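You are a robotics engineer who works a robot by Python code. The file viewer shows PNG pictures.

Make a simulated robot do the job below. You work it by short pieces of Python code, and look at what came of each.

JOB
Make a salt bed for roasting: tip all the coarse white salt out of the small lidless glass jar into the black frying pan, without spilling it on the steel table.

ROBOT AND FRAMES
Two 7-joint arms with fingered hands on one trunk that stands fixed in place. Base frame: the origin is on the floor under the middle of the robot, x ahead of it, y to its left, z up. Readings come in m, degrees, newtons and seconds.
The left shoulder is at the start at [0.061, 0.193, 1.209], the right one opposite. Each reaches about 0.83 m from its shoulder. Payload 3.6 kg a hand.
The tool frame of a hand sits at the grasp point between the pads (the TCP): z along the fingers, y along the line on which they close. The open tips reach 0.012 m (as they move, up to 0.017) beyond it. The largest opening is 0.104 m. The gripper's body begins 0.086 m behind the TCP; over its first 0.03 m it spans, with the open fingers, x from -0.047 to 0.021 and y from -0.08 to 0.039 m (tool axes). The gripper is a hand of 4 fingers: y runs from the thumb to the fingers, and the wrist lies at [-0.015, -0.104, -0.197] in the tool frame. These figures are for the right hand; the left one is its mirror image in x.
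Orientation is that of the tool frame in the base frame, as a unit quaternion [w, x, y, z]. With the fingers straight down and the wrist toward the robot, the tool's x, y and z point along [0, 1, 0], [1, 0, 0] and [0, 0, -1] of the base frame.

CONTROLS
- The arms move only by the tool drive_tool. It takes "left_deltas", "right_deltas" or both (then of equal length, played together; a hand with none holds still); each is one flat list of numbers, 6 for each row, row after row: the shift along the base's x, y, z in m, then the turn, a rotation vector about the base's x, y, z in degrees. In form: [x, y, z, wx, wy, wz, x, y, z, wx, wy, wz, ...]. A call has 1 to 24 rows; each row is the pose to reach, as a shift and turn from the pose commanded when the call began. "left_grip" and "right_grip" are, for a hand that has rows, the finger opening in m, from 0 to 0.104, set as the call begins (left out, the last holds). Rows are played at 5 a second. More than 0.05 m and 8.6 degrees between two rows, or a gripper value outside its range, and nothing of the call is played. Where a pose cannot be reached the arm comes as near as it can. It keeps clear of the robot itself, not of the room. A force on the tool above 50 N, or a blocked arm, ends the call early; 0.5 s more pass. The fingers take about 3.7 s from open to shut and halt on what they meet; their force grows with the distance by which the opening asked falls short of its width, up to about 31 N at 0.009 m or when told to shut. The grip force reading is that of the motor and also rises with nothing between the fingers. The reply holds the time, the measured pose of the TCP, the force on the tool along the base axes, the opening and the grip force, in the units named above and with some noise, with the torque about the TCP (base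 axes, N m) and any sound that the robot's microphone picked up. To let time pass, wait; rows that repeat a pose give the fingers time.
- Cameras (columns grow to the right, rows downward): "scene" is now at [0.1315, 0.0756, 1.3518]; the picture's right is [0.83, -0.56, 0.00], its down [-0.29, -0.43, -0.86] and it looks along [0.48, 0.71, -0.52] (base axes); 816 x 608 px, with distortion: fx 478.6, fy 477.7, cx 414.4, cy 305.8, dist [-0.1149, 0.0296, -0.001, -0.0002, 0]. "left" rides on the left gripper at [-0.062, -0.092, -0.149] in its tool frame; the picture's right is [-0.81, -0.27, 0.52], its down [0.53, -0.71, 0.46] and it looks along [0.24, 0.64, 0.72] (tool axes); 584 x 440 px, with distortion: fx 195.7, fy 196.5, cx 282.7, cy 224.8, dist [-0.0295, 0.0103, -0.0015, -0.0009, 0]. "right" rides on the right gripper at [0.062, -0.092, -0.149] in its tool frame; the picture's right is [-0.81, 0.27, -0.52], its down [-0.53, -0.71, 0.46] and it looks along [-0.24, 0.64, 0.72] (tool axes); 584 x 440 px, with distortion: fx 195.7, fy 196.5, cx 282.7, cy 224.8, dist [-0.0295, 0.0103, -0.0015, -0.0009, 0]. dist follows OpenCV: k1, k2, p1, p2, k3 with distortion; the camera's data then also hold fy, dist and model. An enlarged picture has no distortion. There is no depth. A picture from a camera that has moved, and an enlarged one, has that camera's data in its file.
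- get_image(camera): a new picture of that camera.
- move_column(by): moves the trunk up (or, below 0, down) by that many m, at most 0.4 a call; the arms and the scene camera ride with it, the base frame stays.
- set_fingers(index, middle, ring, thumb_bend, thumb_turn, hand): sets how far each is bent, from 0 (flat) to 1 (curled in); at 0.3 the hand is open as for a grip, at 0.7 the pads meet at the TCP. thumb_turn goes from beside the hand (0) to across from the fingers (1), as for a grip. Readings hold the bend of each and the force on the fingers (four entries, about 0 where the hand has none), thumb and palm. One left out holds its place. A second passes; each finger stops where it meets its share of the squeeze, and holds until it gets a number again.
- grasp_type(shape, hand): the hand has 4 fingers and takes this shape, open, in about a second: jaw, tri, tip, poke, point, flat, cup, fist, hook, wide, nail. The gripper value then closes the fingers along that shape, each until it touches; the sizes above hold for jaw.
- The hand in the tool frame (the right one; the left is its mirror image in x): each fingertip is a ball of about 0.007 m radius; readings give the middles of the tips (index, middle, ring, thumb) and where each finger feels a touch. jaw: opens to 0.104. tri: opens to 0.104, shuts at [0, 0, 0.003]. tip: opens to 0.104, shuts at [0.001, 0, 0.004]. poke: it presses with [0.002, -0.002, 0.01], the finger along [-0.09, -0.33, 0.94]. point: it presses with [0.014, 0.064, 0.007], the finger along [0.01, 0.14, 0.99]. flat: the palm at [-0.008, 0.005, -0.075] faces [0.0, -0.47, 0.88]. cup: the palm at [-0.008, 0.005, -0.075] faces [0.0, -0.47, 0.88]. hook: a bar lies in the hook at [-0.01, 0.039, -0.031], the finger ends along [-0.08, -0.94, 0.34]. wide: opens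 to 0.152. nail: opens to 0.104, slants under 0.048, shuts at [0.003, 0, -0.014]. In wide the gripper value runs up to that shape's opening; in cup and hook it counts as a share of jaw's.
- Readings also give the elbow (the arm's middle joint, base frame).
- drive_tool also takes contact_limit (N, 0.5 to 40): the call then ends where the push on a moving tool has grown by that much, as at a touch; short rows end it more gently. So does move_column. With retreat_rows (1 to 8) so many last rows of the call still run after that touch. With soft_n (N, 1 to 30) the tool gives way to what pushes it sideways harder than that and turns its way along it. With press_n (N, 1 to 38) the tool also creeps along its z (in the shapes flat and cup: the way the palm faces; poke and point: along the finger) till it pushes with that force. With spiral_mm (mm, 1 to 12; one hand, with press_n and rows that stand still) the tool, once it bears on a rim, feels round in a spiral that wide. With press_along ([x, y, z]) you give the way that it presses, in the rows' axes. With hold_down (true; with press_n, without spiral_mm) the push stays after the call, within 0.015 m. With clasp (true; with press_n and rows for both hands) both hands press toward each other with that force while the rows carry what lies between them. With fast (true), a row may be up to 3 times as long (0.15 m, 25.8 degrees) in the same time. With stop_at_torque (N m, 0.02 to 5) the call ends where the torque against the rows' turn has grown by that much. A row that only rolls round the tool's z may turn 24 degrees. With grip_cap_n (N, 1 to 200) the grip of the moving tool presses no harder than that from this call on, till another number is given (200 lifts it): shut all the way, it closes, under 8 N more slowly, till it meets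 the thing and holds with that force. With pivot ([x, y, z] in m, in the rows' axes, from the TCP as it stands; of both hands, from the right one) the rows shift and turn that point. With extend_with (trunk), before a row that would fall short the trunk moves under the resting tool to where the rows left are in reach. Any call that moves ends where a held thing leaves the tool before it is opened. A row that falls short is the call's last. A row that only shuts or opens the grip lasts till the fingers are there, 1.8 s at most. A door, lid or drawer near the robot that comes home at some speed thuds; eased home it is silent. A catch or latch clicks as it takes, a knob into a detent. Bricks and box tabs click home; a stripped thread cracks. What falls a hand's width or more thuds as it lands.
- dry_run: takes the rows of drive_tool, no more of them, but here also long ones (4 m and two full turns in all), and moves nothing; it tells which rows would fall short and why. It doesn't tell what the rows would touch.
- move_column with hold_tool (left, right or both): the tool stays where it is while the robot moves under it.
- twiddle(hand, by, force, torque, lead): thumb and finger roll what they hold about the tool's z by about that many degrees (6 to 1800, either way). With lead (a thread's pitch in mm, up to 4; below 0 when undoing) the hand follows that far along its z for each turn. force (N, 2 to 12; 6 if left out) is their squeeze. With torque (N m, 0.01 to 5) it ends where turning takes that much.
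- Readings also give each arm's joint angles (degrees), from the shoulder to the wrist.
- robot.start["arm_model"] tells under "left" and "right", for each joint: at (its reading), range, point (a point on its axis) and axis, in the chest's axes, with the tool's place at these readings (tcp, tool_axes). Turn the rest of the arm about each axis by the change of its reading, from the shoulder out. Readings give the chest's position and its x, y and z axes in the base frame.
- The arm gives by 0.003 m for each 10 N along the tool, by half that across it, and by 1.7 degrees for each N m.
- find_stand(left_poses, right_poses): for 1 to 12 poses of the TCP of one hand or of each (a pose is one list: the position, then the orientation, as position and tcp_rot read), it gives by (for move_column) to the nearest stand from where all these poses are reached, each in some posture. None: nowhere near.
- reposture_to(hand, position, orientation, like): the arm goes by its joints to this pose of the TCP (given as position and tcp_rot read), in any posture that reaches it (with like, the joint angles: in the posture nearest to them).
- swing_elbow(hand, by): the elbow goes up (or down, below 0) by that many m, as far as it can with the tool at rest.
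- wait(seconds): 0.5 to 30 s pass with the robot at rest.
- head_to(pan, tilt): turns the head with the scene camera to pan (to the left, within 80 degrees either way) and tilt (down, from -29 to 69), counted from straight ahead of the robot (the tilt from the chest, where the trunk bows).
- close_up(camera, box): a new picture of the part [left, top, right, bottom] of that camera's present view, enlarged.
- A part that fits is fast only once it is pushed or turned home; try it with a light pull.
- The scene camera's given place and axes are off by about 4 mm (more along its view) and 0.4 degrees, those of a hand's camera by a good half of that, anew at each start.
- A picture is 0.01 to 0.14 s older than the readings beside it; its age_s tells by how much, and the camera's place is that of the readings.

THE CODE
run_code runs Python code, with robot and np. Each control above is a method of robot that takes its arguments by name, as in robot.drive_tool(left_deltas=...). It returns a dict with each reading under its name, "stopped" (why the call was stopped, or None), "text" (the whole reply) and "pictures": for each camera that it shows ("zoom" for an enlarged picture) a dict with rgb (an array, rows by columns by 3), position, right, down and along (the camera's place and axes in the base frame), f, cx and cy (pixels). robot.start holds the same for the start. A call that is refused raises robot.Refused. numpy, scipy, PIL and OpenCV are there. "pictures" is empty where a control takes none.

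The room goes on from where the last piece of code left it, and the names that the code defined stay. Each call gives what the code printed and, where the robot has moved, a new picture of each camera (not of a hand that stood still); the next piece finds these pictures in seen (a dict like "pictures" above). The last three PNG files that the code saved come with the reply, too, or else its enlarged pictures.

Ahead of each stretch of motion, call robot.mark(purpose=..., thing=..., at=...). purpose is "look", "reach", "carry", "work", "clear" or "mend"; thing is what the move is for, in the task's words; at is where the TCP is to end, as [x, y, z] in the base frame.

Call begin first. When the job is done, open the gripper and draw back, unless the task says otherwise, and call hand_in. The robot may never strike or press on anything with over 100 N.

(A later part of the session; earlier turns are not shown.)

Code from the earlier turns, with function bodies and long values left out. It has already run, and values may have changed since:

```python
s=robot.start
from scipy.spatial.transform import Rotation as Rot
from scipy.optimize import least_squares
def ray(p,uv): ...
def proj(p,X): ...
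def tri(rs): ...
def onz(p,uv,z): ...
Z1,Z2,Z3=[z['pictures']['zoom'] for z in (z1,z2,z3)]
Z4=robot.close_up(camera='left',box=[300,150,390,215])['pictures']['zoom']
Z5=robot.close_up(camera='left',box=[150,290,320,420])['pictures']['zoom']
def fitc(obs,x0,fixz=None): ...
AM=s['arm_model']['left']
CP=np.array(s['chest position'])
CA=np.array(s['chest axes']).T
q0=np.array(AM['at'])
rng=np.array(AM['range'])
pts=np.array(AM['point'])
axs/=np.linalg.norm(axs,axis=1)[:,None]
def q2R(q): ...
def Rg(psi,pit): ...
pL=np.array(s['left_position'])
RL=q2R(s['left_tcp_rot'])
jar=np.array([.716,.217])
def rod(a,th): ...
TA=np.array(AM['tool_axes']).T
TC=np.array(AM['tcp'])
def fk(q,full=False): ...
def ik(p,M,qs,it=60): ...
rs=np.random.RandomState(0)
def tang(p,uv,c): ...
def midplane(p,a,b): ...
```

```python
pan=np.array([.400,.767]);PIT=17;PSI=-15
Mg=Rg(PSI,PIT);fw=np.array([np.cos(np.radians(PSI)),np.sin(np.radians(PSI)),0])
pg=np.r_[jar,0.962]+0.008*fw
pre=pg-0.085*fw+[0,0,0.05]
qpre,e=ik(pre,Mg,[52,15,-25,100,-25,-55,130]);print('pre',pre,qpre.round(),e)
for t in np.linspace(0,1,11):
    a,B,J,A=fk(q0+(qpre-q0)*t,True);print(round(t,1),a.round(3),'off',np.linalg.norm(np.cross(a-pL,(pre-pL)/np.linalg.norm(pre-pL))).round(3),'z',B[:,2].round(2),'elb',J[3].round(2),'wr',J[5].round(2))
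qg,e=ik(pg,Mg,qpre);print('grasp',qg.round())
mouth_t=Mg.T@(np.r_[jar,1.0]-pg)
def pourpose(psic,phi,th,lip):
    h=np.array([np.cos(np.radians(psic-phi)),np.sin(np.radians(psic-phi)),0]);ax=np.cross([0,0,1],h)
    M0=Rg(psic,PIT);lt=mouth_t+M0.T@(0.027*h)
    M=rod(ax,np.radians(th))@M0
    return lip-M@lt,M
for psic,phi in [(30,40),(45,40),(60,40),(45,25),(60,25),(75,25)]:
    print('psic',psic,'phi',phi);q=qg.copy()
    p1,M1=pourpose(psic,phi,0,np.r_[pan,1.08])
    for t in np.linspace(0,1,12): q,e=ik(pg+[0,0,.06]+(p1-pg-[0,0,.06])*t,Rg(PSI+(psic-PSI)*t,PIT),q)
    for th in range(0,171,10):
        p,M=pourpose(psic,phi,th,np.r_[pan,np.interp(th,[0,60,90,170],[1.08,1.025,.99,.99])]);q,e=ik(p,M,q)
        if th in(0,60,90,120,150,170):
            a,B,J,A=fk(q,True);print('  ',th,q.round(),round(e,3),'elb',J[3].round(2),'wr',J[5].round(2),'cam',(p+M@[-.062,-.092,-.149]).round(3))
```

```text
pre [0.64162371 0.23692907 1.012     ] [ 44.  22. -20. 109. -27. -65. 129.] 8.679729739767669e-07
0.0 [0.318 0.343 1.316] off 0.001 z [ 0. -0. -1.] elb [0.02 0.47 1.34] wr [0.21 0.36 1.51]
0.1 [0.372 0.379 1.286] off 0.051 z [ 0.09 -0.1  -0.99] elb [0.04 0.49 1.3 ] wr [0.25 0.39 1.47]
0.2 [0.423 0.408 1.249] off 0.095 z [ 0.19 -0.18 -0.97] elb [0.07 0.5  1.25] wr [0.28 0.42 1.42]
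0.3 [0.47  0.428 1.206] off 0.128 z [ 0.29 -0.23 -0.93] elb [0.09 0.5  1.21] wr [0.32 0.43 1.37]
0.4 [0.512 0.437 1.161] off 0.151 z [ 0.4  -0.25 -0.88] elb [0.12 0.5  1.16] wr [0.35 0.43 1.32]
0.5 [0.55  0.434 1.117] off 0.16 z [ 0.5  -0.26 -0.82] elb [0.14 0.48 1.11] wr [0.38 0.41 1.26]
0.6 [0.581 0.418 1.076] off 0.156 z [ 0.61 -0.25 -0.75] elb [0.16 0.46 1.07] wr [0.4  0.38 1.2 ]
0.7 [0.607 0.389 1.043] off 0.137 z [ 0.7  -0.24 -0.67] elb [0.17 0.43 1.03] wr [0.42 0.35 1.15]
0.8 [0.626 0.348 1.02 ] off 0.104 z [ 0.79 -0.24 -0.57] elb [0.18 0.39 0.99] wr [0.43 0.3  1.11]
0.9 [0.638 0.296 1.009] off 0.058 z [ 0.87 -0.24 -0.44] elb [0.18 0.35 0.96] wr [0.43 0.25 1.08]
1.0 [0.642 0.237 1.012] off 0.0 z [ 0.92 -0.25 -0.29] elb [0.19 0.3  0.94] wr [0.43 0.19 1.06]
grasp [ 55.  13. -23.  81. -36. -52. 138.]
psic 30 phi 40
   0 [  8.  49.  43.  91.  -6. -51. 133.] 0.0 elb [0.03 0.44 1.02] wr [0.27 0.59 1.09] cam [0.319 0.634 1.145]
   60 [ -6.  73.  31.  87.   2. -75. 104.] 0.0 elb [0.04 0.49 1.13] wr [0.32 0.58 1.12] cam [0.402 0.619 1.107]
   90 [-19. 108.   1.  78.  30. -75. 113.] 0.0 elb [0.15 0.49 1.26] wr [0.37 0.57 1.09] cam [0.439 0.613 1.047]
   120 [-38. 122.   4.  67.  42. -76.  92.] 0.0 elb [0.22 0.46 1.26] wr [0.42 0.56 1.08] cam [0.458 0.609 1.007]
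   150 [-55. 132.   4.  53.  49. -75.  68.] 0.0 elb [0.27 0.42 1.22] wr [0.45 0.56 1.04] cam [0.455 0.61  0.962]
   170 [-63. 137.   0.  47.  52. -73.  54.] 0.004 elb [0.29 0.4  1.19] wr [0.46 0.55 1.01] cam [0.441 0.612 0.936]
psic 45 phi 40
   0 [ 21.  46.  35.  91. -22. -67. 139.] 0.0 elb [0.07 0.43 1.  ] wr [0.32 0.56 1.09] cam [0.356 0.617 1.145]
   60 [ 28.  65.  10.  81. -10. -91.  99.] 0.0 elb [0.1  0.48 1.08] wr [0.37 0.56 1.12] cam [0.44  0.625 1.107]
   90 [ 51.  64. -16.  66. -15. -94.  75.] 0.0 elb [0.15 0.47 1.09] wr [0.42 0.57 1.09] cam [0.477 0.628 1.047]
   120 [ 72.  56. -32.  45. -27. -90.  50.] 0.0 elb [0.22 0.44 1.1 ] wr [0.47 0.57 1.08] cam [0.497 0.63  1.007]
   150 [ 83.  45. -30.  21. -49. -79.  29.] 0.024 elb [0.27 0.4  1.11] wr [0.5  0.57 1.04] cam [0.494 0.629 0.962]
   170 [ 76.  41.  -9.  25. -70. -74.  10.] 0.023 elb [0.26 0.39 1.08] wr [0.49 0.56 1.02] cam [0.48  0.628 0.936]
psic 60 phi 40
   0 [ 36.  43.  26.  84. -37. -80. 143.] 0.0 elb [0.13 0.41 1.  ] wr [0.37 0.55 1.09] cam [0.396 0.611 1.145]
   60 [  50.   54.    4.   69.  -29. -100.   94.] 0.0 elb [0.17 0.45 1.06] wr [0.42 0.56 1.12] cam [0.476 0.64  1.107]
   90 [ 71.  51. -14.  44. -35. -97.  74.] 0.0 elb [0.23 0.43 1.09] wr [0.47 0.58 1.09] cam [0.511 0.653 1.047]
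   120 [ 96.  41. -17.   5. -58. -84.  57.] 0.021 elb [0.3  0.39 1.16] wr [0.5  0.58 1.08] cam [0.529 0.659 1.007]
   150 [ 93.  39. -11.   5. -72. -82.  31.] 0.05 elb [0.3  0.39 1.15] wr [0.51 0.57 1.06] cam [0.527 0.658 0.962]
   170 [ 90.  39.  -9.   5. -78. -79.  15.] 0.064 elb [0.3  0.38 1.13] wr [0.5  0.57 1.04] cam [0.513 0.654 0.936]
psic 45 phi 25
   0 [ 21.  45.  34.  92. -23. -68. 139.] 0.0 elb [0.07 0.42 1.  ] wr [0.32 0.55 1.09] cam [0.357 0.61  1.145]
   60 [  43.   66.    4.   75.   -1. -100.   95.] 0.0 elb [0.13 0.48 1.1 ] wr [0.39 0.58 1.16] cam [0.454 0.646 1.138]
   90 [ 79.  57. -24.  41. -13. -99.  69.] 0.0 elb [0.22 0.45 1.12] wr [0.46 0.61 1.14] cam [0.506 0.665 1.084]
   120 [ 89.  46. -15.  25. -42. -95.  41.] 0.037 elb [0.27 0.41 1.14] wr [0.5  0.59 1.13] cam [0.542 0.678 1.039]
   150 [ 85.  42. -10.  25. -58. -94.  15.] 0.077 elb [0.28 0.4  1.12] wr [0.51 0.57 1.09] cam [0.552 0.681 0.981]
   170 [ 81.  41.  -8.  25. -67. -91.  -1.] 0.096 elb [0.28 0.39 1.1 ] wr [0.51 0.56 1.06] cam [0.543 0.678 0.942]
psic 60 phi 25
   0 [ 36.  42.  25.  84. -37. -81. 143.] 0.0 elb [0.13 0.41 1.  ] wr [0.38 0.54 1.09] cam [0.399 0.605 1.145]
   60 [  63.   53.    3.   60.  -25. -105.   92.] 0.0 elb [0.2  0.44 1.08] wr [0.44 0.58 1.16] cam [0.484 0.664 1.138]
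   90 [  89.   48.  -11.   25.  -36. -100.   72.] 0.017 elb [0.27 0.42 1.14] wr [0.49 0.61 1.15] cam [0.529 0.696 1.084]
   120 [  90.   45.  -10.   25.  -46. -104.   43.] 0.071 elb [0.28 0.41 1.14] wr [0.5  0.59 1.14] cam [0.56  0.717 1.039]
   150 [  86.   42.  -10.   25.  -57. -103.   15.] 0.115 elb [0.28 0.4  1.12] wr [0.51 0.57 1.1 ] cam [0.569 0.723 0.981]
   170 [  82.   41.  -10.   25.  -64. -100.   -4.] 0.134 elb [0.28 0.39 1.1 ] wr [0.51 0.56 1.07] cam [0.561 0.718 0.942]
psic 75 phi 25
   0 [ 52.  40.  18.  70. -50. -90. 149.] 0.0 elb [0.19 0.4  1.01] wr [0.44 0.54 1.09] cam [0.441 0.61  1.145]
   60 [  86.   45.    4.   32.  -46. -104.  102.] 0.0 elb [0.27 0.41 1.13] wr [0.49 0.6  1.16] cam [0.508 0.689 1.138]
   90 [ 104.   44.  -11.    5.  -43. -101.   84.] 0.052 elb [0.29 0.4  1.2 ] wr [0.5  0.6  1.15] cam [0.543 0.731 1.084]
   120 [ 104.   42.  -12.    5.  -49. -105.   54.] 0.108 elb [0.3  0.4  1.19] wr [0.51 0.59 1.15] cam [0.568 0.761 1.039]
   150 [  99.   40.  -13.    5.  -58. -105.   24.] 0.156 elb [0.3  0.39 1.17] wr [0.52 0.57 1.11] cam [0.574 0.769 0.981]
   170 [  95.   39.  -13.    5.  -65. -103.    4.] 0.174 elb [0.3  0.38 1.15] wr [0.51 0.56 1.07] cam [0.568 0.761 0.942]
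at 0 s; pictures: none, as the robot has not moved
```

```python
PIT=15;PSI=-15
Mg=Rg(PSI,PIT);jar=np.array([.718,.218])
pg=np.r_[jar,0.963]+0.008*fw
pre=pg-0.085*fw+[0,0,0.045]
qpre,e=ik(pre,Mg,qpre);qg,e=ik(pg,Mg,qpre);print(qpre.round(),qg.round())
mouth_t=Mg.T@(np.r_[jar,1.0]-pg)
for psic,phi in [(0,35),(0,45),(10,35),(10,45),(20,45)]:
    print('psic',psic,'phi',phi);q=qg.copy()
    p1,M1=pourpose(psic,phi,0,np.r_[pan,1.08])
    for t in np.linspace(0,1,12): q,e=ik(pg+[0,0,.06]+(p1-pg-[0,0,.06])*t,Rg(PSI+(psic-PSI)*t,PIT),q)
    for th in range(0,171,10):
        p,M=pourpose(psic,phi,th,np.r_[pan,np.interp(th,[0,60,90,170],[1.08,1.025,.99,.99])]);q,e=ik(p,M,q)
        if th in(0,60,90,120,150,170):
            a,B,J,A=fk(q,True);print('  ',th,q.round(),round(e,3),'elb',J[3].round(2),'wr',J[5].round(2),'cam',(p+M@[-.062,-.092,-.149]).round(3))
```

```text
[ 43.  21. -19. 107. -29. -62. 132.] [ 55.  13. -23.  80. -38. -50. 141.]
psic 0 phi 35
   0 [-33.  66.  53.  72.  32.  -2. 129.] 0.0 elb [-0.02  0.49  1.14] wr [0.19 0.68 1.08] cam [0.258 0.69  1.141]
   60 [-63.  73.  74.  82.  18. -31. 102.] 0.0 elb [-0.   0.5  1.2] wr [0.24 0.64 1.13] cam [0.331 0.639 1.118]
   90 [-63.  80.  70.  84.   8. -49.  86.] 0.0 elb [0.03 0.5  1.2 ] wr [0.29 0.61 1.11] cam [0.368 0.614 1.062]
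   120 [-63.  88.  66.  84.   1. -64.  67.] 0.0 elb [0.08 0.51 1.2 ] wr [0.34 0.58 1.09] cam [0.391 0.598 1.022]
   150 [-63.  98.  56.  79.  -5. -74.  52.] 0.0 elb [0.13 0.5  1.19] wr [0.37 0.55 1.05] cam [0.394 0.595 0.973]
   170 [-63. 106.  45.  73.  -6. -79.  45.] 0.0 elb [0.17 0.49 1.19] wr [0.39 0.54 1.01] cam [0.385 0.602 0.942]
psic 0 phi 45
   0 [-33.  67.  52.  71.  33.  -1. 129.] 0.0 elb [-0.01  0.49  1.14] wr [0.19 0.68 1.08] cam [0.261 0.694 1.141]
   60 [-36.  68.  55.  79.   0. -23. 105.] 0.0 elb [-0.01  0.49  1.15] wr [0.22 0.65 1.1 ] cam [0.315 0.64  1.096]
   90 [-38.  73.  48.  83. -16. -37.  97.] 0.0 elb [0.01 0.5  1.16] wr [0.25 0.62 1.08] cam [0.338 0.618 1.037]
   120 [-45.  79.  47.  86. -23. -50.  80.] 0.0 elb [0.03 0.5  1.18] wr [0.28 0.59 1.06] cam [0.348 0.607 1.   ]
   150 [-51.  87.  42.  85. -29. -61.  65.] 0.0 elb [0.07 0.51 1.19] wr [0.31 0.57 1.03] cam [0.344 0.611 0.96 ]
   170 [-55.  93.  38.  82. -32. -67.  55.] 0.0 elb [0.1  0.5  1.19] wr [0.31 0.56 1.01] cam [0.334 0.621 0.938]
psic 10 phi 35
   0 [-15.  57.  51.  82.  18. -21. 129.] 0.0 elb [-0.02  0.47  1.08] wr [0.21 0.64 1.08] cam [0.273 0.667 1.141]
   60 [-43.  73.  61.  86.  15. -48. 100.] 0.0 elb [0.   0.5  1.17] wr [0.26 0.62 1.13] cam [0.355 0.629 1.118]
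   90 [-50.  83.  58.  84.  11. -62.  87.] 0.0 elb [0.05 0.51 1.19] wr [0.32 0.59 1.11] cam [0.395 0.61  1.062]
   120 [-54.  95.  55.  79.   8. -74.  69.] 0.0 elb [0.11 0.5  1.2 ] wr [0.37 0.57 1.09] cam [0.42  0.599 1.022]
   150 [-60. 107.  49.  70.   7. -80.  53.] 0.0 elb [0.17 0.48 1.2 ] wr [0.41 0.55 1.05] cam [0.424 0.597 0.973]
   170 [-63. 116.  38.  63.   9. -82.  45.] 0.0 elb [0.21 0.47 1.19] wr [0.43 0.54 1.01] cam [0.413 0.602 0.942]
psic 10 phi 45
   0 [-14.  58.  50.  80.  18. -21. 129.] 0.0 elb [-0.02  0.47  1.08] wr [0.21 0.65 1.08] cam [0.276 0.671 1.141]
   60 [-32.  68.  52.  85.  -1. -40. 107.] 0.0 elb [-0.01  0.49  1.14] wr [0.25 0.62 1.1 ] cam [0.339 0.627 1.096]
   90 [-38.  77.  46.  85. -10. -52.  97.] 0.0 elb [0.03 0.5  1.17] wr [0.28 0.6  1.08] cam [0.364 0.609 1.037]
   120 [-44.  85.  43.  85. -13. -63.  79.] 0.0 elb [0.06 0.51 1.19] wr [0.32 0.57 1.06] cam [0.377 0.6   1.   ]
   150 [-50.  95.  38.  82. -16. -71.  62.] 0.0 elb [0.11 0.5  1.2 ] wr [0.34 0.56 1.03] cam [0.372 0.603 0.96 ]
   170 [-55. 102.  33.  78. -17. -75.  52.] 0.0 elb [0.14 0.49 1.2 ] wr [0.35 0.55 1.01] cam [0.36  0.612 0.938]
psic 20 phi 45
   0 [ -2.  52.  47.  87.   4. -36. 132.] 0.0 elb [0.   0.45 1.04] wr [0.24 0.62 1.08] cam [0.294 0.651 1.141]
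   60 [-23.  69.  44.  88.  -3. -55. 107.] 0.0 elb [0.01 0.49 1.13] wr [0.27 0.6  1.1 ] cam [0.364 0.619 1.096]
   90 [-29.  81.  35.  85.  -5. -66.  97.] 0.0 elb [0.05 0.5  1.17] wr [0.31 0.58 1.08] cam [0.392 0.605 1.037]
   120 [-35.  94.  29.  82.  -2. -74.  82.] 0.0 elb [0.11 0.5  1.21] wr [0.35 0.56 1.06] cam [0.406 0.599 1.   ]
   150 [-44. 108.  22.  76.   2. -79.  67.] 0.0 elb [0.17 0.49 1.22] wr [0.38 0.55 1.03] cam [0.401 0.601 0.96 ]
   170 [-51. 115.  18.  71.   5. -79.  57.] 0.0 elb [0.21 0.47 1.22] wr [0.39 0.55 1.01] cam [0.388 0.607 0.938]
at 0 s; pictures: none, as the robot has not moved
```

```python
def R2q(M):
    x,y,z,w=Rot.from_matrix(M).as_quat();return [float(w),float(x),float(y),float(z)]
def show(r):
    print({k:v for k,v in r.items() if k not in('text','pictures') and not k.startswith('right')})
robot.mark(purpose='reach',thing='small lidless glass jar of salt',at=[float(v) for v in pg])
r=robot.reposture_to(hand='left',position=[float(v) for v in pre],orientation=R2q(Mg),like=[float(v) for v in qpre])
show(r)
```

```text
{'stopped': None, 'time': 3.4, 'left_position': [0.6435, 0.2383, 1.0072], 'left_tcp_rot': [0.604, 0.102, 0.787, -0.077], 'left_contact_force': [-0.2, 0.1, 0.7], 'left_moment': [0.0, -0.05, 0.03], 'left_finger_gap': 0.1038, 'left_finger_force': 0.1, 'left_shape': 'jaw', 'left_bend': [0.3, 0.3, 0.3, 0.3, 0.97], 'left_finger forces': [0.0, 0.0, 0.0, 0.0, 0.0, 0.1], 'left_fingertips': [[-0.006, 0.0579, 0.0028], [0.0108, 0.0594, 0.0042], [0.0281, 0.0611, -0.0007], [-0.0002, -0.0585, 0.0016]], 'left_joint angles': [63.0, 43.7, -53.7, 107.1, -20.3, -74.8, 161.3], 'left_elbow': [0.2224, 0.3889, 1.0315], 'trunk travel left (down, up)': [-0.44, 0.096], 'chest position': [0.0425, -0.0001, 1.2167], 'chest axes': [[0.9106, 0.0, -0.4134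], [0.0, 1.0, 0.0], [0.4134, 0.0, 0.9106]], 'head pan, tilt': [56.1, 31.0]}
at 3 s; pictures: scene, left
```

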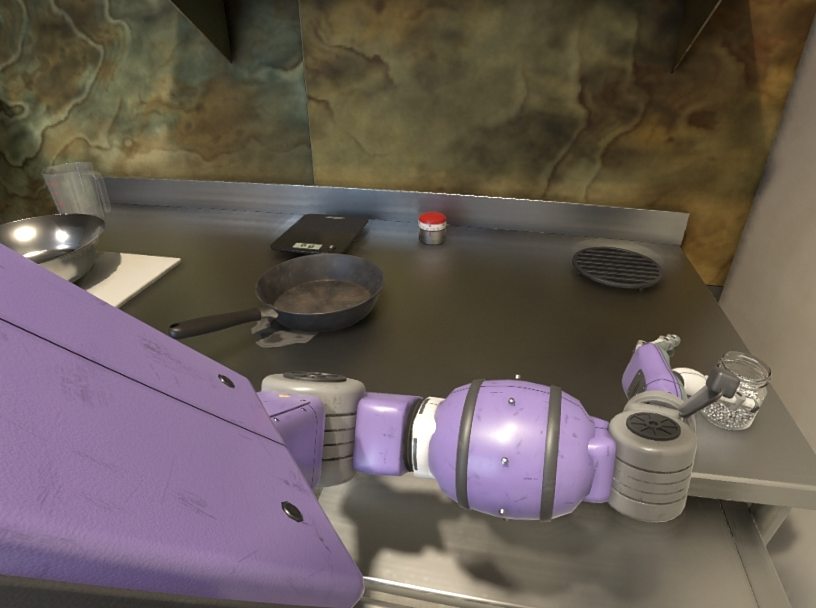

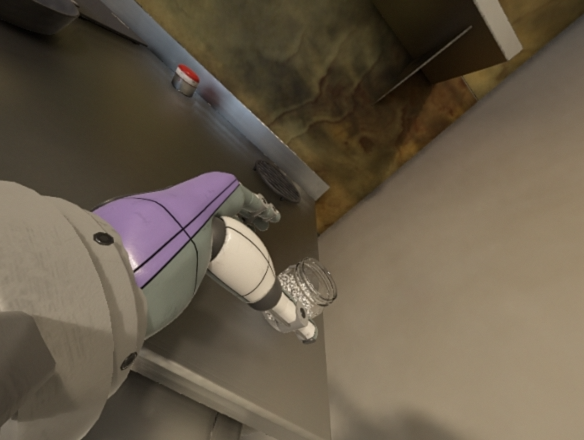

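```python
Z7=robot.close_up(camera='left',box=[240,245,365,345])['pictures']['zoom']
Z8=robot.close_up(camera='scene',box=[600,310,810,470])['pictures']['zoom']
g=robot.get_image(camera='right')['pictures']['right']
Z9=robot.close_up(camera='right',box=[0,130,240,310])['pictures']['zoom']
```

```text
at 3 s; pictures: 018_zoom.png, 019_zoom.png, 021_zoom.png
```

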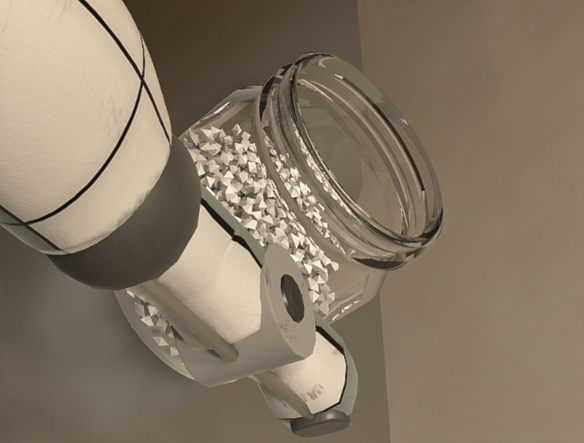

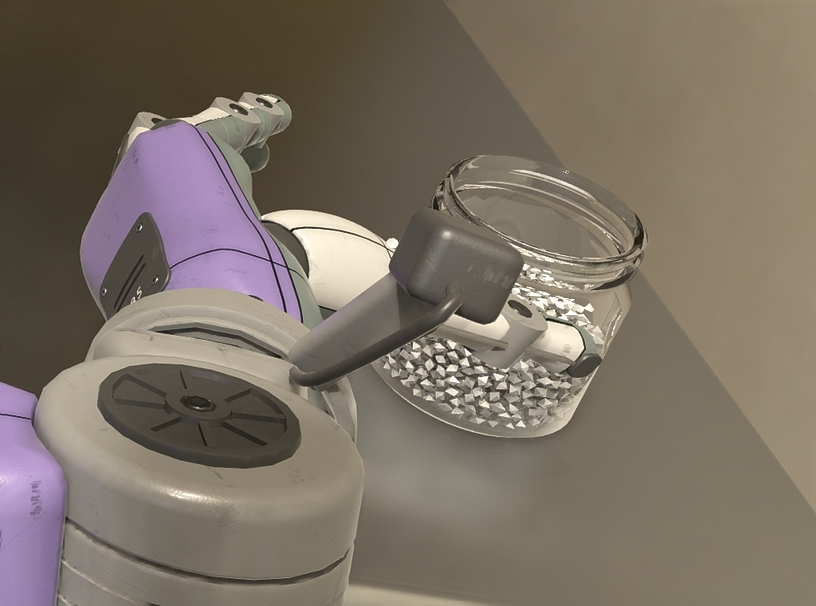

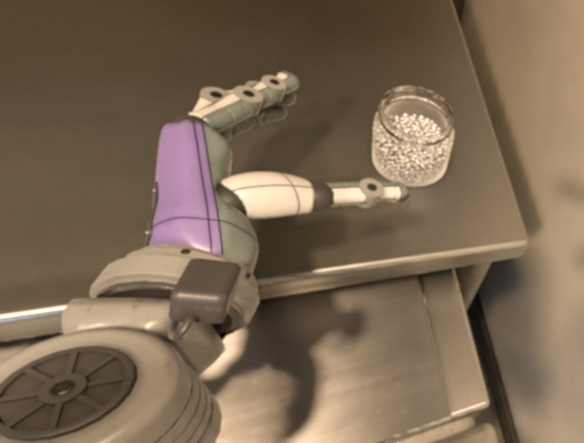

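```python
def tips(r):
    return np.array(r['left_position'])+np.array(r['left_fingertips'])@q2R(r['left_tcp_rot']).T
T=tips(r);print(T)
for nm,p in(('Z7',Z7),('Z8',Z8),('Z9',Z9)): print(nm,proj(p,T).round().tolist(),'rim c',proj(p,np.r_[jar,1.0]).round())
rim7=[(290,72),(305,55),(330,55),(365,76),(400,112),(428,160),(442,205),(435,233),(410,243),(375,226),(335,185),(303,135),(290,100)]
for z in(0.995,1.0,1.005): print(z,fitc([(Z7,rim7)],[.718,.218,z,.0295],fixz=z))
print([tang(Z7,u,jar) for u in [(185,132),(232,93),(300,55),(335,321),(376,296),(432,240)]])
print(tri([ray(Z7,(365,149)),ray(Z1,(453,177)),ray(Z3,(301,159)),ray(Z4,(194,161))]))
pc=np.array(r['left_position']);Mc=q2R(r['left_tcp_rot'])
print(robot.dry_run(left_deltas=list(np.r_[pg-pc,0,0,0,pg-pc+[0,0,.06],0,0,0]))['text'])
```

```text
[[0.66229006 0.29322063 1.0123873 ]
 [0.65977938 0.2954636  0.99580069]
 [0.65130703 0.29947281 0.98036257]
 [0.63021938 0.18130561 1.00686096]]
Z7 [[170.0, -125.0], [121.0, -92.0], [58.0, -70.0], [309.0, 355.0]] rim c [[390. 137.]]
Z8 [[244.0, 119.0], [222.0, 155.0], [187.0, 190.0], [526.0, 344.0]] rim c [[528. 200.]]
Z9 [[288.0, 80.0], [285.0, 94.0], [273.0, 109.0], [397.0, 189.0]] rim c [[422. 109.]]
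0.995 (array([0.71469908, 0.2201398 , 1.02417248, 0.0292906 ]), np.float64(0.00025683221410382606))
1.0 (array([0.70477748, 0.21832481, 1.00241835, 0.02796085]), np.float64(0.0002451616667350363))
1.005 (array([0.69485607, 0.21651496, 1.005     , 0.02662191]), np.float64(0.0002333990873894046))
[(0.0363, 0.9469), (0.0364, 0.9689), (0.0325, 0.9942), (-0.0319, 0.955), (-0.0318, 0.9708), (-0.0273, 0.994)]
(array([0.71809162, 0.21834031, 0.99518332]), [np.float64(0.0033863009255222184), np.float64(0.0066770994781626255), np.float64(0.003606309546447224), np.float64(0.002651757203466621)])
every row is in reach
left fingertips at the last pose, as now bent (base frame): [[0.745, 0.27, 1.029], [0.742, 0.272, 1.012], [0.734, 0.275, 0.997], [0.712, 0.158, 1.023]]
at 3 s; pictures: scene
```

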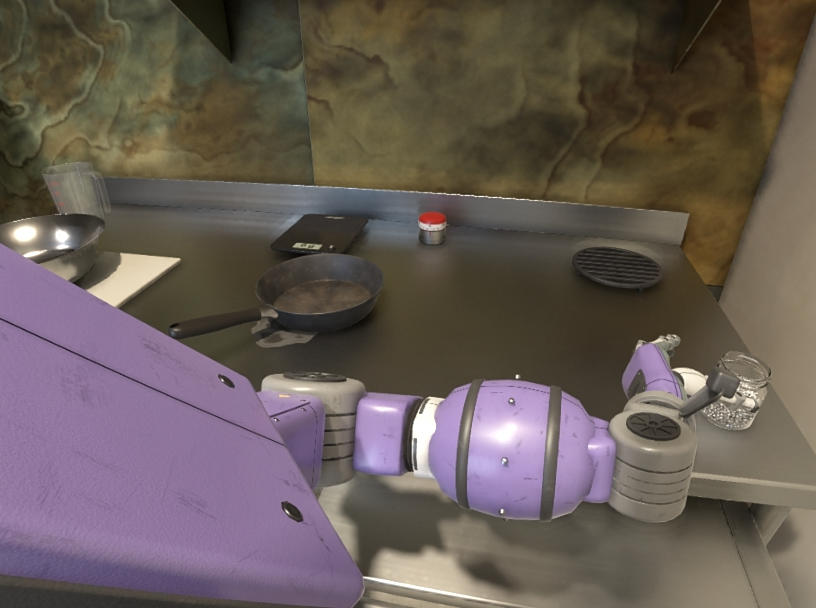

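```python
jar=np.array([.715,.221]);zrim=0.996
print(proj(Z9,np.r_[jar,zrim]),proj(Z7,np.r_[jar,zrim]))
pg=np.r_[jar,0.960]+0.012*fw
cmd=[pc.copy(),Mc.copy()]
def rows_for(poses,base=None):
    p0,M0=base or cmd
    out=[]
    for p,M in poses: out+=list(p-p0)+list(np.degrees(Rot.from_matrix(M@M0.T).as_rotvec()))
    return [float(v) for v in out]
def go(poses,**kw):
    global cmd
    r=robot.drive_tool(left_deltas=rows_for(poses),**kw)
    if r['stopped']: cmd=[np.array(r['left_position']),q2R(r['left_tcp_rot'])]
    else: cmd=[poses[-1][0].copy(),poses[-1][1].copy()]
    show(r);print('err',(np.array(r['left_position'])-poses[-1][0]).round(4),np.degrees(Rot.from_matrix(q2R(r['left_tcp_rot'])@poses[-1][1].T).as_rotvec()).round(1))
    return r
sm=lambda t:t*t*(3-2*t)
r=go([(pc+(pg-pc)*sm(t),Mg) for t in np.linspace(0,1,9)[1:]])
```

```text
[[416.26739152 111.26664187]] [[368.47247723 136.19067615]]
{'stopped': None, 'time': 5.4, 'left_position': [0.7278, 0.2177, 0.9612], 'left_tcp_rot': [0.604, 0.106, 0.786, -0.082], 'left_contact_force': [-0.4, -1.0, -0.7], 'left_moment': [0.0, 0.02, 0.02], 'left_finger_gap': 0.1038, 'left_finger_force': 0.0, 'left_shape': 'jaw', 'left_bend': [0.3, 0.3, 0.3, 0.3, 0.97], 'left_finger forces': [0.0, 0.1, 0.0, 0.1, 0.0, 0.0], 'left_fingertips': [[-0.006, 0.0579, 0.0028], [0.0108, 0.0594, 0.0042], [0.0281, 0.0611, -0.0007], [-0.0002, -0.0585, 0.0016]], 'left_joint angles': [62.1, 24.1, -41.7, 79.2, -31.1, -56.7, 155.8], 'left_elbow': [0.2579, 0.3018, 0.9899], "left joints allow a turn about the tool's z of": [230.0, -210.0], 'trunk travel left (down, up)': [-0.44, 0.096], 'chest position': [0.0425, -0.0001, 1.2165], 'chest axes': [[0.9104, 0.0, -0.4138], [0.0, 1.0, 0.0], [0.4138, 0.0, 0.9104]], 'head pan, tilt': [56.1, 31.0]}
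err [ 0.0012 -0.0002  0.0012] [-0.1 -0.1 -0.4]
at 5 s; pictures: scene, left
```

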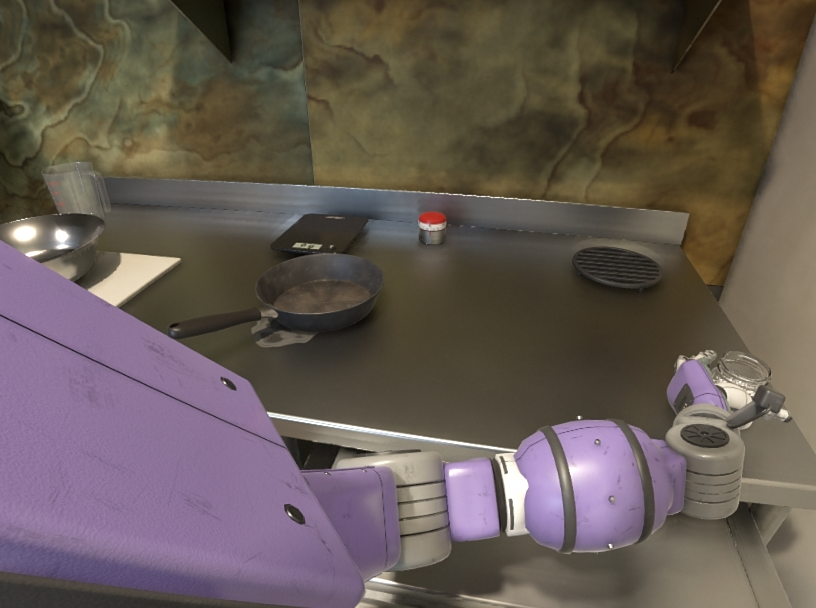

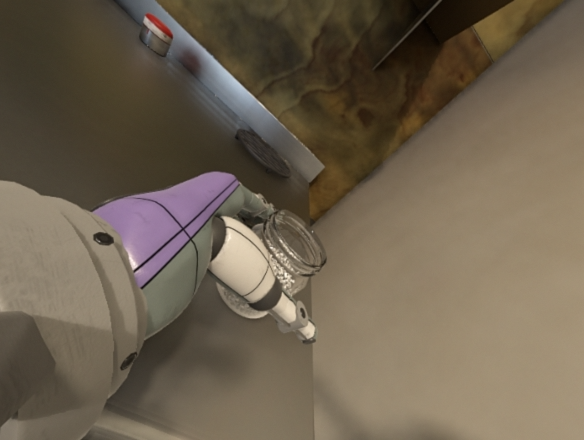

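```python
Z7=robot.close_up(camera='left',box=[190,180,410,360])['pictures']['zoom']
Z8=robot.close_up(camera='scene',box=[640,320,816,470])['pictures']['zoom']
Z9=robot.close_up(camera='right',box=[100,140,230,240])['pictures']['zoom']
```

```text
at 5 s; pictures: 026_zoom.png, 027_zoom.png, 028_zoom.png
```

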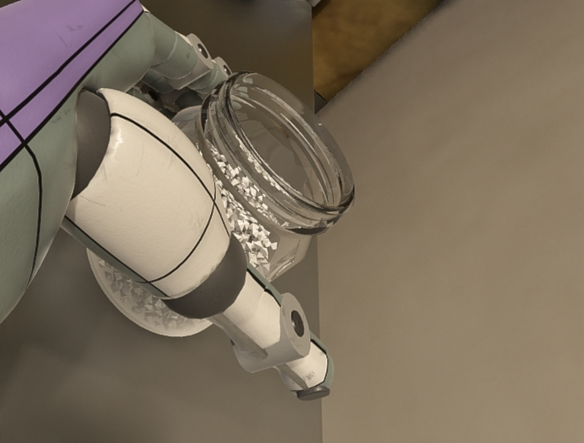

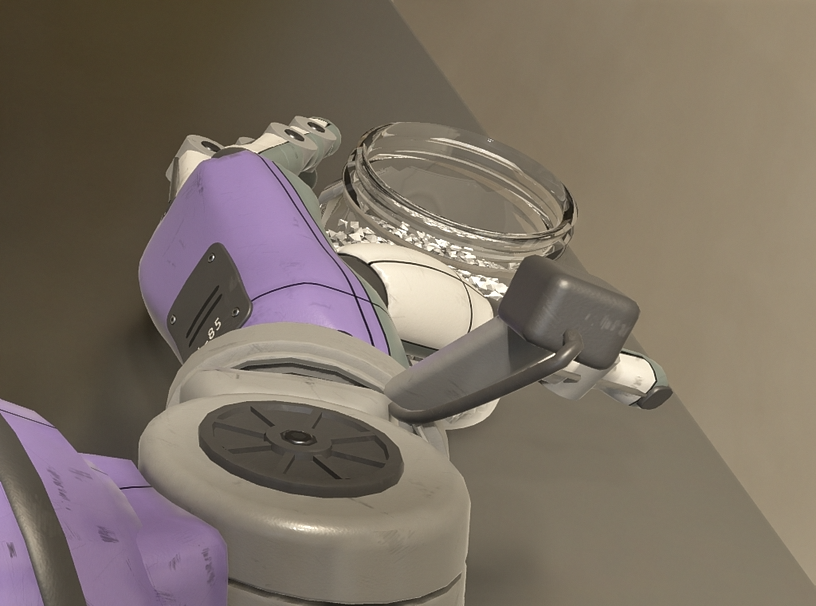

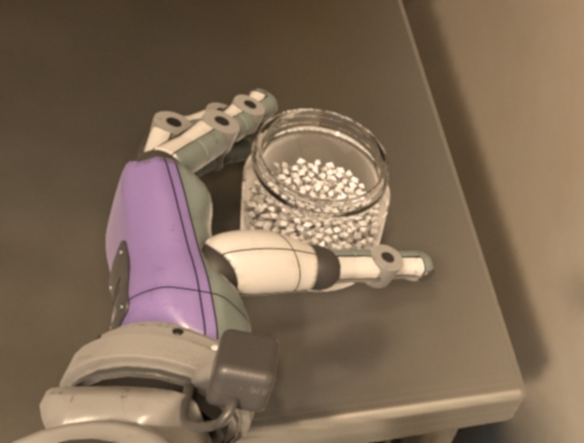

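```python
r=go([(pg,Mg)]*8,left_grip=0.0,grip_cap_n=22)
Z7b=robot.close_up(camera='left',box=[190,180,410,360])['pictures']['zoom']
Z9b=robot.close_up(camera='right',box=[100,140,230,240])['pictures']['zoom']
```

```text
{'stopped': None, 'time': 9.1, 'left_position': [0.7279, 0.2179, 0.9613], 'left_tcp_rot': [0.604, 0.107, 0.786, -0.079], 'left_contact_force': [-0.3, 0.7, 0.7], 'left_mean force': [0.07, 0.05, 0.04], 'left_moment': [0.09, 0.05, 0.0], 'left_finger_gap': 0.0545, 'left_finger_force': 21.5, 'left_shape': 'jaw', 'left_bend': [0.5, 0.48, 0.47, 0.49, 1.0], 'left_finger forces': [11.8, 7.0, 3.0, 0.0, 21.2, 0.1], 'left_fingertips': [[-0.0061, 0.0327, 0.0035], [0.0109, 0.0358, 0.0039], [0.0277, 0.0377, 0.0001], [0.0003, -0.0362, 0.0029]], 'left_touch': [[-0.005, 0.0301, -0.0007], [0.0126, 0.0311, 0.0022], [0.0285, 0.0335, 0.0004], [0.0001, -0.0328, -0.0023]], 'left_joint angles': [62.1, 24.1, -41.8, 79.1, -31.2, -56.8, 155.7], 'left_elbow': [0.2579, 0.3018, 0.9899], "left joints allow a turn about the tool's z of": [230.0, -210.0], 'trunk travel left (down, up)': [-0.44, 0.096], 'chest position': [0.0425, -0.0001, 1.2165], 'chest axes': [[0.9104, 0.0, -0.4138], [0.0, 1.0, 0.0], [0.4138, 0.0, 0.9104]], 'head pan, tilt': [56.1, 31.0]}
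err [0.0013 0.     0.0013] [ 0.3 -0.1 -0.3]
at 9 s; pictures: scene, left, 030_zoom.png, 031_zoom.png
```

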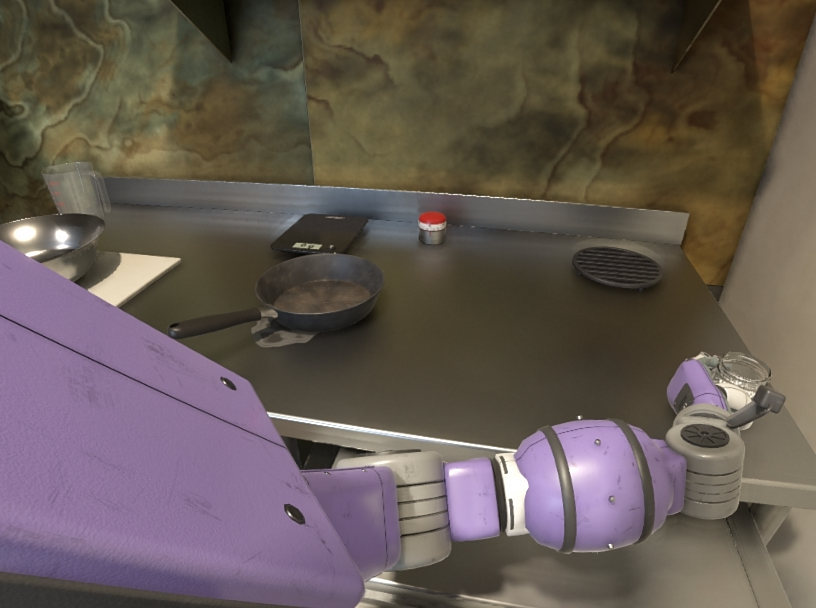

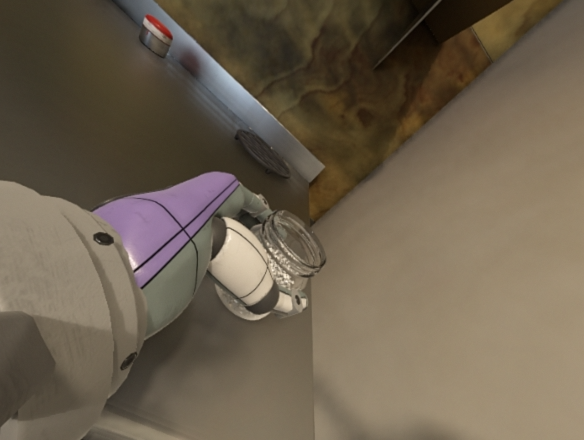

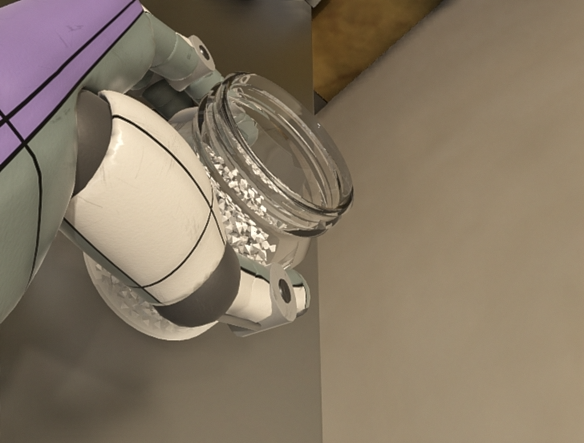

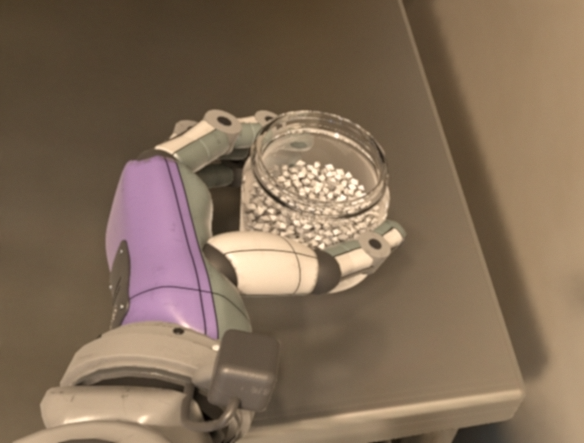

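```python
pgrasp=np.array(r['left_position']);Mgrasp=q2R(r['left_tcp_rot']);qg=np.array(r['left_joint angles'])
mouth_t=Mgrasp.T@(np.r_[jar,zrim]-pgrasp);print(mouth_t)
for psic,phi in [(15,35),(25,35),(25,45),(35,40)]:
    poses=[(pg+[0,0,.06],Mg)]
    for th in (20,45,70,90,110,130,150,165,178):
        poses.append(pourpose(psic,phi,th,np.r_[pan,np.interp(th,[0,60,90,140,178],[1.08,1.025,.99,.99,1.03])]))
    print(psic,phi,robot.dry_run(left_deltas=rows_for(poses))['text'])
# pan as seen by each camera alone
for nm,p,u in [('Z2',Z2,[(344,297),(360,260),(410,225),(480,203),(570,194),(650,202),(710,228),(739,270),(720,313),(660,352),(590,371),(520,377),(440,370),(365,338)]),
 ('Z5',Z5,[(166,230),(175,160),(205,100),(240,67),(275,55),(310,67),(338,110),(345,170),(334,235),(310,285),(270,325),(230,338),(195,322),(172,280)])]:
    for z in (0.96,0.965): print(nm,z,fitc([(p,u)],[.4,.76,z,.11],fixz=z))
```

```text
[-0.03010293 -0.00023372 -0.02176853]
15 35 every row is in reach
left fingertips at the last pose, as now bent (base frame): [[0.441, 0.792, 1.062], [0.445, 0.791, 1.079], [0.451, 0.785, 1.094], [0.386, 0.75, 1.066]]
25 35 every row is in reach
left fingertips at the last pose, as now bent (base frame): [[0.436, 0.799, 1.062], [0.44, 0.798, 1.079], [0.447, 0.794, 1.094], [0.389, 0.748, 1.066]]
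25 45 every row is in reach
left fingertips at the last pose, as now bent (base frame): [[0.447, 0.789, 1.062], [0.451, 0.786, 1.079], [0.456, 0.78, 1.094], [0.385, 0.757, 1.066]]
35 40 every row is in reach
left fingertips at the last pose, as now bent (base frame): [[0.436, 0.801, 1.062], [0.441, 0.8, 1.079], [0.447, 0.796, 1.094], [0.389, 0.75, 1.066]]
Z2 0.96 (array([0.40731436, 0.7802447 , 0.96      , 0.11227552]), np.float64(0.000972838272842719))
Z2 0.965 (array([ 0.40379159,  0.77124586, -0.33158564,  0.11084147]), np.float64(0.0009604363204661268))
Z5 0.96 (array([0.40010333, 0.7765046 , 2.25268563, 0.11092677]), np.float64(0.001297974918571594))
Z5 0.965 (array([0.39836354, 0.77159552, 0.965     , 0.10982679]), np.float64(0.001285276822095999))
at 9 s; pictures: scene
```

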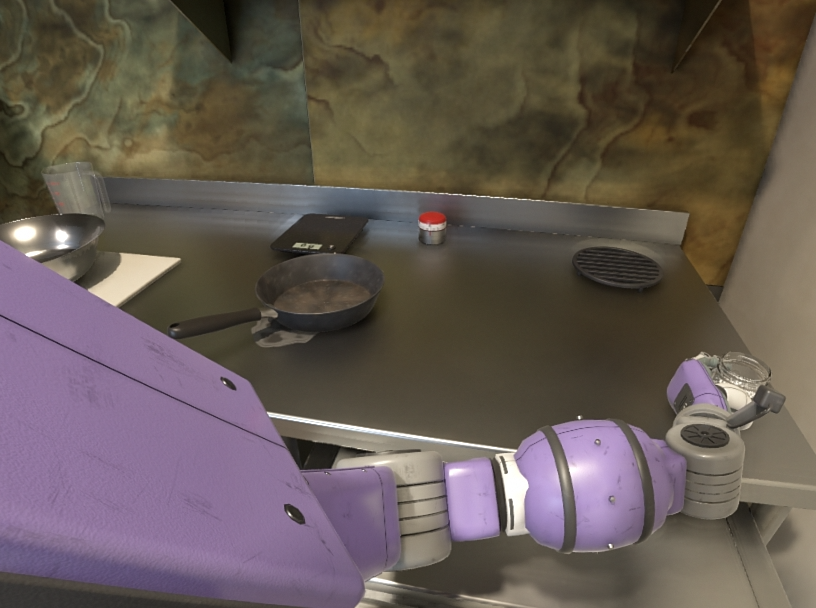

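```python
pan=np.array([.399,.772]);zt=0.917;PC,PHI=28,38
hd=np.array([np.cos(np.radians(PC-PHI)),np.sin(np.radians(PC-PHI)),0])
up_t=Mgrasp.T@np.array([0,0,1.]);e1=np.array([0,1.,0]);e1-=up_t*(e1@up_t);e2=np.cross(up_t,e1)
SP=[]
for a in np.linspace(0,2*np.pi,24,endpoint=False):
    d=np.cos(a)*e1+np.sin(a)*e2
    for h_,r_ in((0,.03),(.022,.034),(.05,.034),(.08,.034)):SP.append(('jar',mouth_t-h_*up_t+r_*d,0.001))
for x in(-.012,.012,.035):
    for y,z in((.03,-.065),(0,-.085),(-.03,-.11),(.047,-.03),(.036,.003)):SP.append(('hand',np.array([x,y,z]),.013))
for y,z,r_ in((-.036,.003,.011),(-.044,-.02,.013),(-.043,-.05,.016),(-.03,-.08,.018)):SP.append(('thumb',np.array([0,y,z]),r_))
SP+= [('flange',np.array([.015,-.06,-.138]),.048),('wrist',np.array([.015,-.104,-.197]),.065),('cam',np.array([-.064,-.098,-.156]),.025)]
th_=np.linspace(0,2*np.pi,120)
ENV=np.vstack([np.stack([pan[0]+r_*np.cos(th_),pan[1]+r_*np.sin(th_),z+0*th_],1) for r_,z in((.111,.965),(.10,.945),(.088,.922))]+[np.linspace([.29,.73,.978],[.14,.68,1.01],20)])
def clear(p,M):
    o={}
    for nm,c,r_ in SP:
        X=p+M@c;d=min(np.linalg.norm(ENV-X,axis=1).min(),X[2]-zt-.003)-r_
        o[nm]=round(float(min(o.get(nm,9),d)),3)
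    return o
def pp(th):
    lz=np.interp(th,[0,40,60,75,90,125,145,160,175],[1.085,1.04,1.01,.99,.978,.98,.99,1.005,1.025])
    off=np.interp(th,[0,80,110,140,175],[-.02,-.02,-.012,-.012,-.025])
    return pourpose(PC,PHI,th,np.r_[pan,lz]+off*hd)
for th in (40,50,60,70,80,90,100,110,120,130,140,150,160,170,175):
    p,M=pp(th);print(th,p.round(3),clear(p,M))
pe,Me=pp(45)
def carry(t):
    u=sm(np.clip((t-0.10)/0.90,0,1))
    p=pg+(pe-pg)*u
    p[:2]+=0.03*np.sin(np.pi*u)*np.array([.8,.6])
    p[2]=pg[2]+(1.05-pg[2])*sm(min(t/0.42,1))+(pe[2]-1.05)*sm(np.clip((t-0.72)/0.28,0,1))
    psi=PSI+(PC-PSI)*u;th=45*sm(np.clip((t-0.58)/0.42,0,1))
    return p,pourpose(psi,PHI,th,np.zeros(3))[1]
CAR=[carry(t) for t in np.linspace(0,1,25)[1:]]
def steps(P,base=None):
    P=[tuple(base or cmd)]+P
    return max(np.linalg.norm(a[0]-b[0]) for a,b in zip(P,P[1:])),max(np.degrees(Rot.from_matrix(a[1]@b[1].T).magnitude()) for a,b in zip(P,P[1:]))
print(steps(CAR))
for p,M in CAR: print(p.round(3),min(clear(p,M).items(),key=lambda kv:kv[1]))
print(robot.dry_run(left_deltas=rows_for(CAR))['text'])
```

```text
40 [0.346 0.79  1.024] {'jar': 0.031, 'hand': 0.038, 'thumb': 0.062, 'flange': 0.068, 'wrist': 0.1, 'cam': 0.147}
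50 [0.344 0.79  1.015] {'jar': 0.024, 'hand': 0.036, 'thumb': 0.054, 'flange': 0.07, 'wrist': 0.105, 'cam': 0.131}
60 [0.343 0.79  1.007] {'jar': 0.017, 'hand': 0.035, 'thumb': 0.047, 'flange': 0.071, 'wrist': 0.102, 'cam': 0.114}
70 [0.343 0.79  1.001] {'jar': 0.013, 'hand': 0.036, 'thumb': 0.042, 'flange': 0.065, 'wrist': 0.094, 'cam': 0.096}
80 [0.344 0.79  0.996] {'jar': 0.011, 'hand': 0.04, 'thumb': 0.039, 'flange': 0.059, 'wrist': 0.087, 'cam': 0.079}
90 [0.349 0.789 0.995] {'jar': 0.014, 'hand': 0.047, 'thumb': 0.039, 'flange': 0.054, 'wrist': 0.08, 'cam': 0.064}
100 [0.355 0.788 1.001] {'jar': 0.025, 'hand': 0.061, 'thumb': 0.045, 'flange': 0.055, 'wrist': 0.078, 'cam': 0.057}
110 [0.362 0.787 1.007] {'jar': 0.04, 'hand': 0.071, 'thumb': 0.051, 'flange': 0.054, 'wrist': 0.076, 'cam': 0.05}
120 [0.367 0.786 1.012] {'jar': 0.054, 'hand': 0.072, 'thumb': 0.055, 'flange': 0.051, 'wrist': 0.071, 'cam': 0.044}
130 [0.373 0.785 1.018] {'jar': 0.059, 'hand': 0.065, 'thumb': 0.06, 'flange': 0.047, 'wrist': 0.068, 'cam': 0.039}
140 [0.379 0.784 1.025] {'jar': 0.065, 'hand': 0.058, 'thumb': 0.064, 'flange': 0.044, 'wrist': 0.065, 'cam': 0.031}
150 [0.382 0.783 1.033] {'jar': 0.073, 'hand': 0.054, 'thumb': 0.065, 'flange': 0.041, 'wrist': 0.061, 'cam': 0.023}
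160 [0.385 0.783 1.043] {'jar': 0.083, 'hand': 0.051, 'thumb': 0.066, 'flange': 0.039, 'wrist': 0.054, 'cam': 0.018}
170 [0.388 0.782 1.055] {'jar': 0.097, 'hand': 0.051, 'thumb': 0.069, 'flange': 0.038, 'wrist': 0.05, 'cam': 0.018}
175 [0.389 0.782 1.061] {'jar': 0.1, 'hand': 0.05, 'thumb': 0.071, 'flange': 0.037, 'wrist': 0.047, 'cam': 0.018}
(np.float64(0.04766560376961962), np.float64(6.995048338854764))
[0.727 0.218 0.962] ('hand', -0.005)
[0.727 0.218 0.969] ('hand', 0.002)
[0.726 0.219 0.979] ('hand', 0.012)
[0.722 0.228 0.991] ('hand', 0.024)
[0.714 0.243 1.004] ('hand', 0.037)
[0.704 0.264 1.018] ('hand', 0.05)
[0.691 0.291 1.03 ] ('hand', 0.062)
[0.675 0.322 1.04 ] ('hand', 0.073)
[0.657 0.357 1.047] ('hand', 0.08)
[0.637 0.395 1.05 ] ('hand', 0.082)
[0.615 0.434 1.05 ] ('hand', 0.082)
[0.591 0.474 1.05 ] ('hand', 0.082)
[0.565 0.514 1.05 ] ('hand', 0.082)
[0.538 0.553 1.05 ] ('hand', 0.082)
[0.511 0.591 1.05 ] ('hand', 0.062)
[0.483 0.628 1.05 ] ('hand', 0.043)
[0.456 0.661 1.05 ] ('jar', 0.038)
[0.43  0.692 1.049] ('jar', 0.034)
[0.407 0.72  1.045] ('jar', 0.042)
[0.386 0.743 1.039] ('jar', 0.048)
[0.369 0.763 1.032] ('jar', 0.04)
[0.356 0.778 1.026] ('jar', 0.032)
[0.348 0.787 1.022] ('jar', 0.029)
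[0.345 0.79  1.02 ] ('jar', 0.027)
every row is in reach
left fingertips at the last pose, as now bent (base frame): [[0.342, 0.82, 1.035], [0.327, 0.822, 1.027], [0.31, 0.822, 1.022], [0.357, 0.76, 1.003]]
at 9 s; pictures: scene
```

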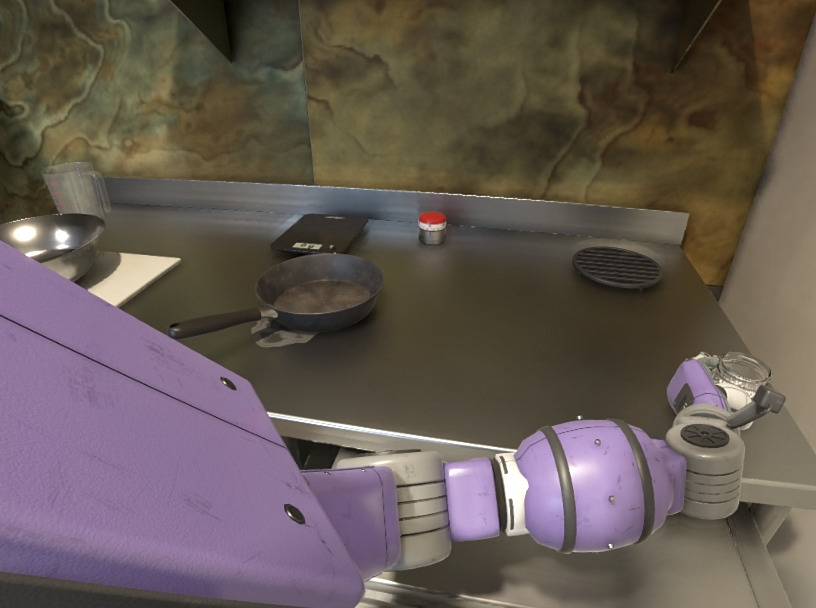

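```python
robot.mark(purpose='carry',thing='glass jar of salt, to over the black frying pan',at=[float(v) for v in pe])
r=go(CAR)
Za=robot.close_up(camera='left',box=[160,150,440,400])['pictures']['zoom']
Zb=robot.close_up(camera='scene',box=[150,170,430,380])['pictures']['zoom']
```

```text
{'stopped': None, 'time': 14.2, 'left_position': [0.3455, 0.789, 1.0206], 'left_tcp_rot': [0.268, -0.081, 0.925, 0.256], 'left_contact_force': [-0.2, -0.1, -3.0], 'left_moment': [0.0, -0.04, -0.01], 'left_finger_gap': 0.0522, 'left_finger_force': 22.5, 'left_shape': 'jaw', 'left_bend': [0.5, 0.48, 0.47, 0.52, 0.99], 'left_finger forces': [12.1, 7.4, 2.3, 0.1, 23.4, 0.1], 'left_fingertips': [[-0.0061, 0.0327, 0.0035], [0.0109, 0.0349, 0.0034], [0.0278, 0.0372, 0.0005], [-0.0011, -0.0359, 0.0034]], 'left_touch': [[-0.0062, 0.0301, -0.0006], [0.0114, 0.0315, 0.0013], [0.0282, 0.0319, 0.0008], [-0.0013, -0.0322, -0.0015]], 'left_joint angles': [-15.5, 65.8, 44.5, 89.4, 3.5, -63.4, 113.0], 'left_elbow': [0.0088, 0.4887, 1.11], "left joints allow a turn about the tool's z of": [160.0, -130.0], 'trunk travel left (down, up)': [-0.44, 0.096], 'chest position': [0.0431, -0.0008, 1.2164], 'chest axes': [[0.9097, -0.0001, -0.4152], [0.0, 1.0, -0.0003], [0.4152, 0.0002, 0.9097]], 'head pan, tilt': [56.1, 31.0]}
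err [ 0.0006 -0.001   0.0008] [-0.4  0.1 -0.3]
at 14 s; pictures: scene, left, 041_zoom.png, 042_zoom.png
```

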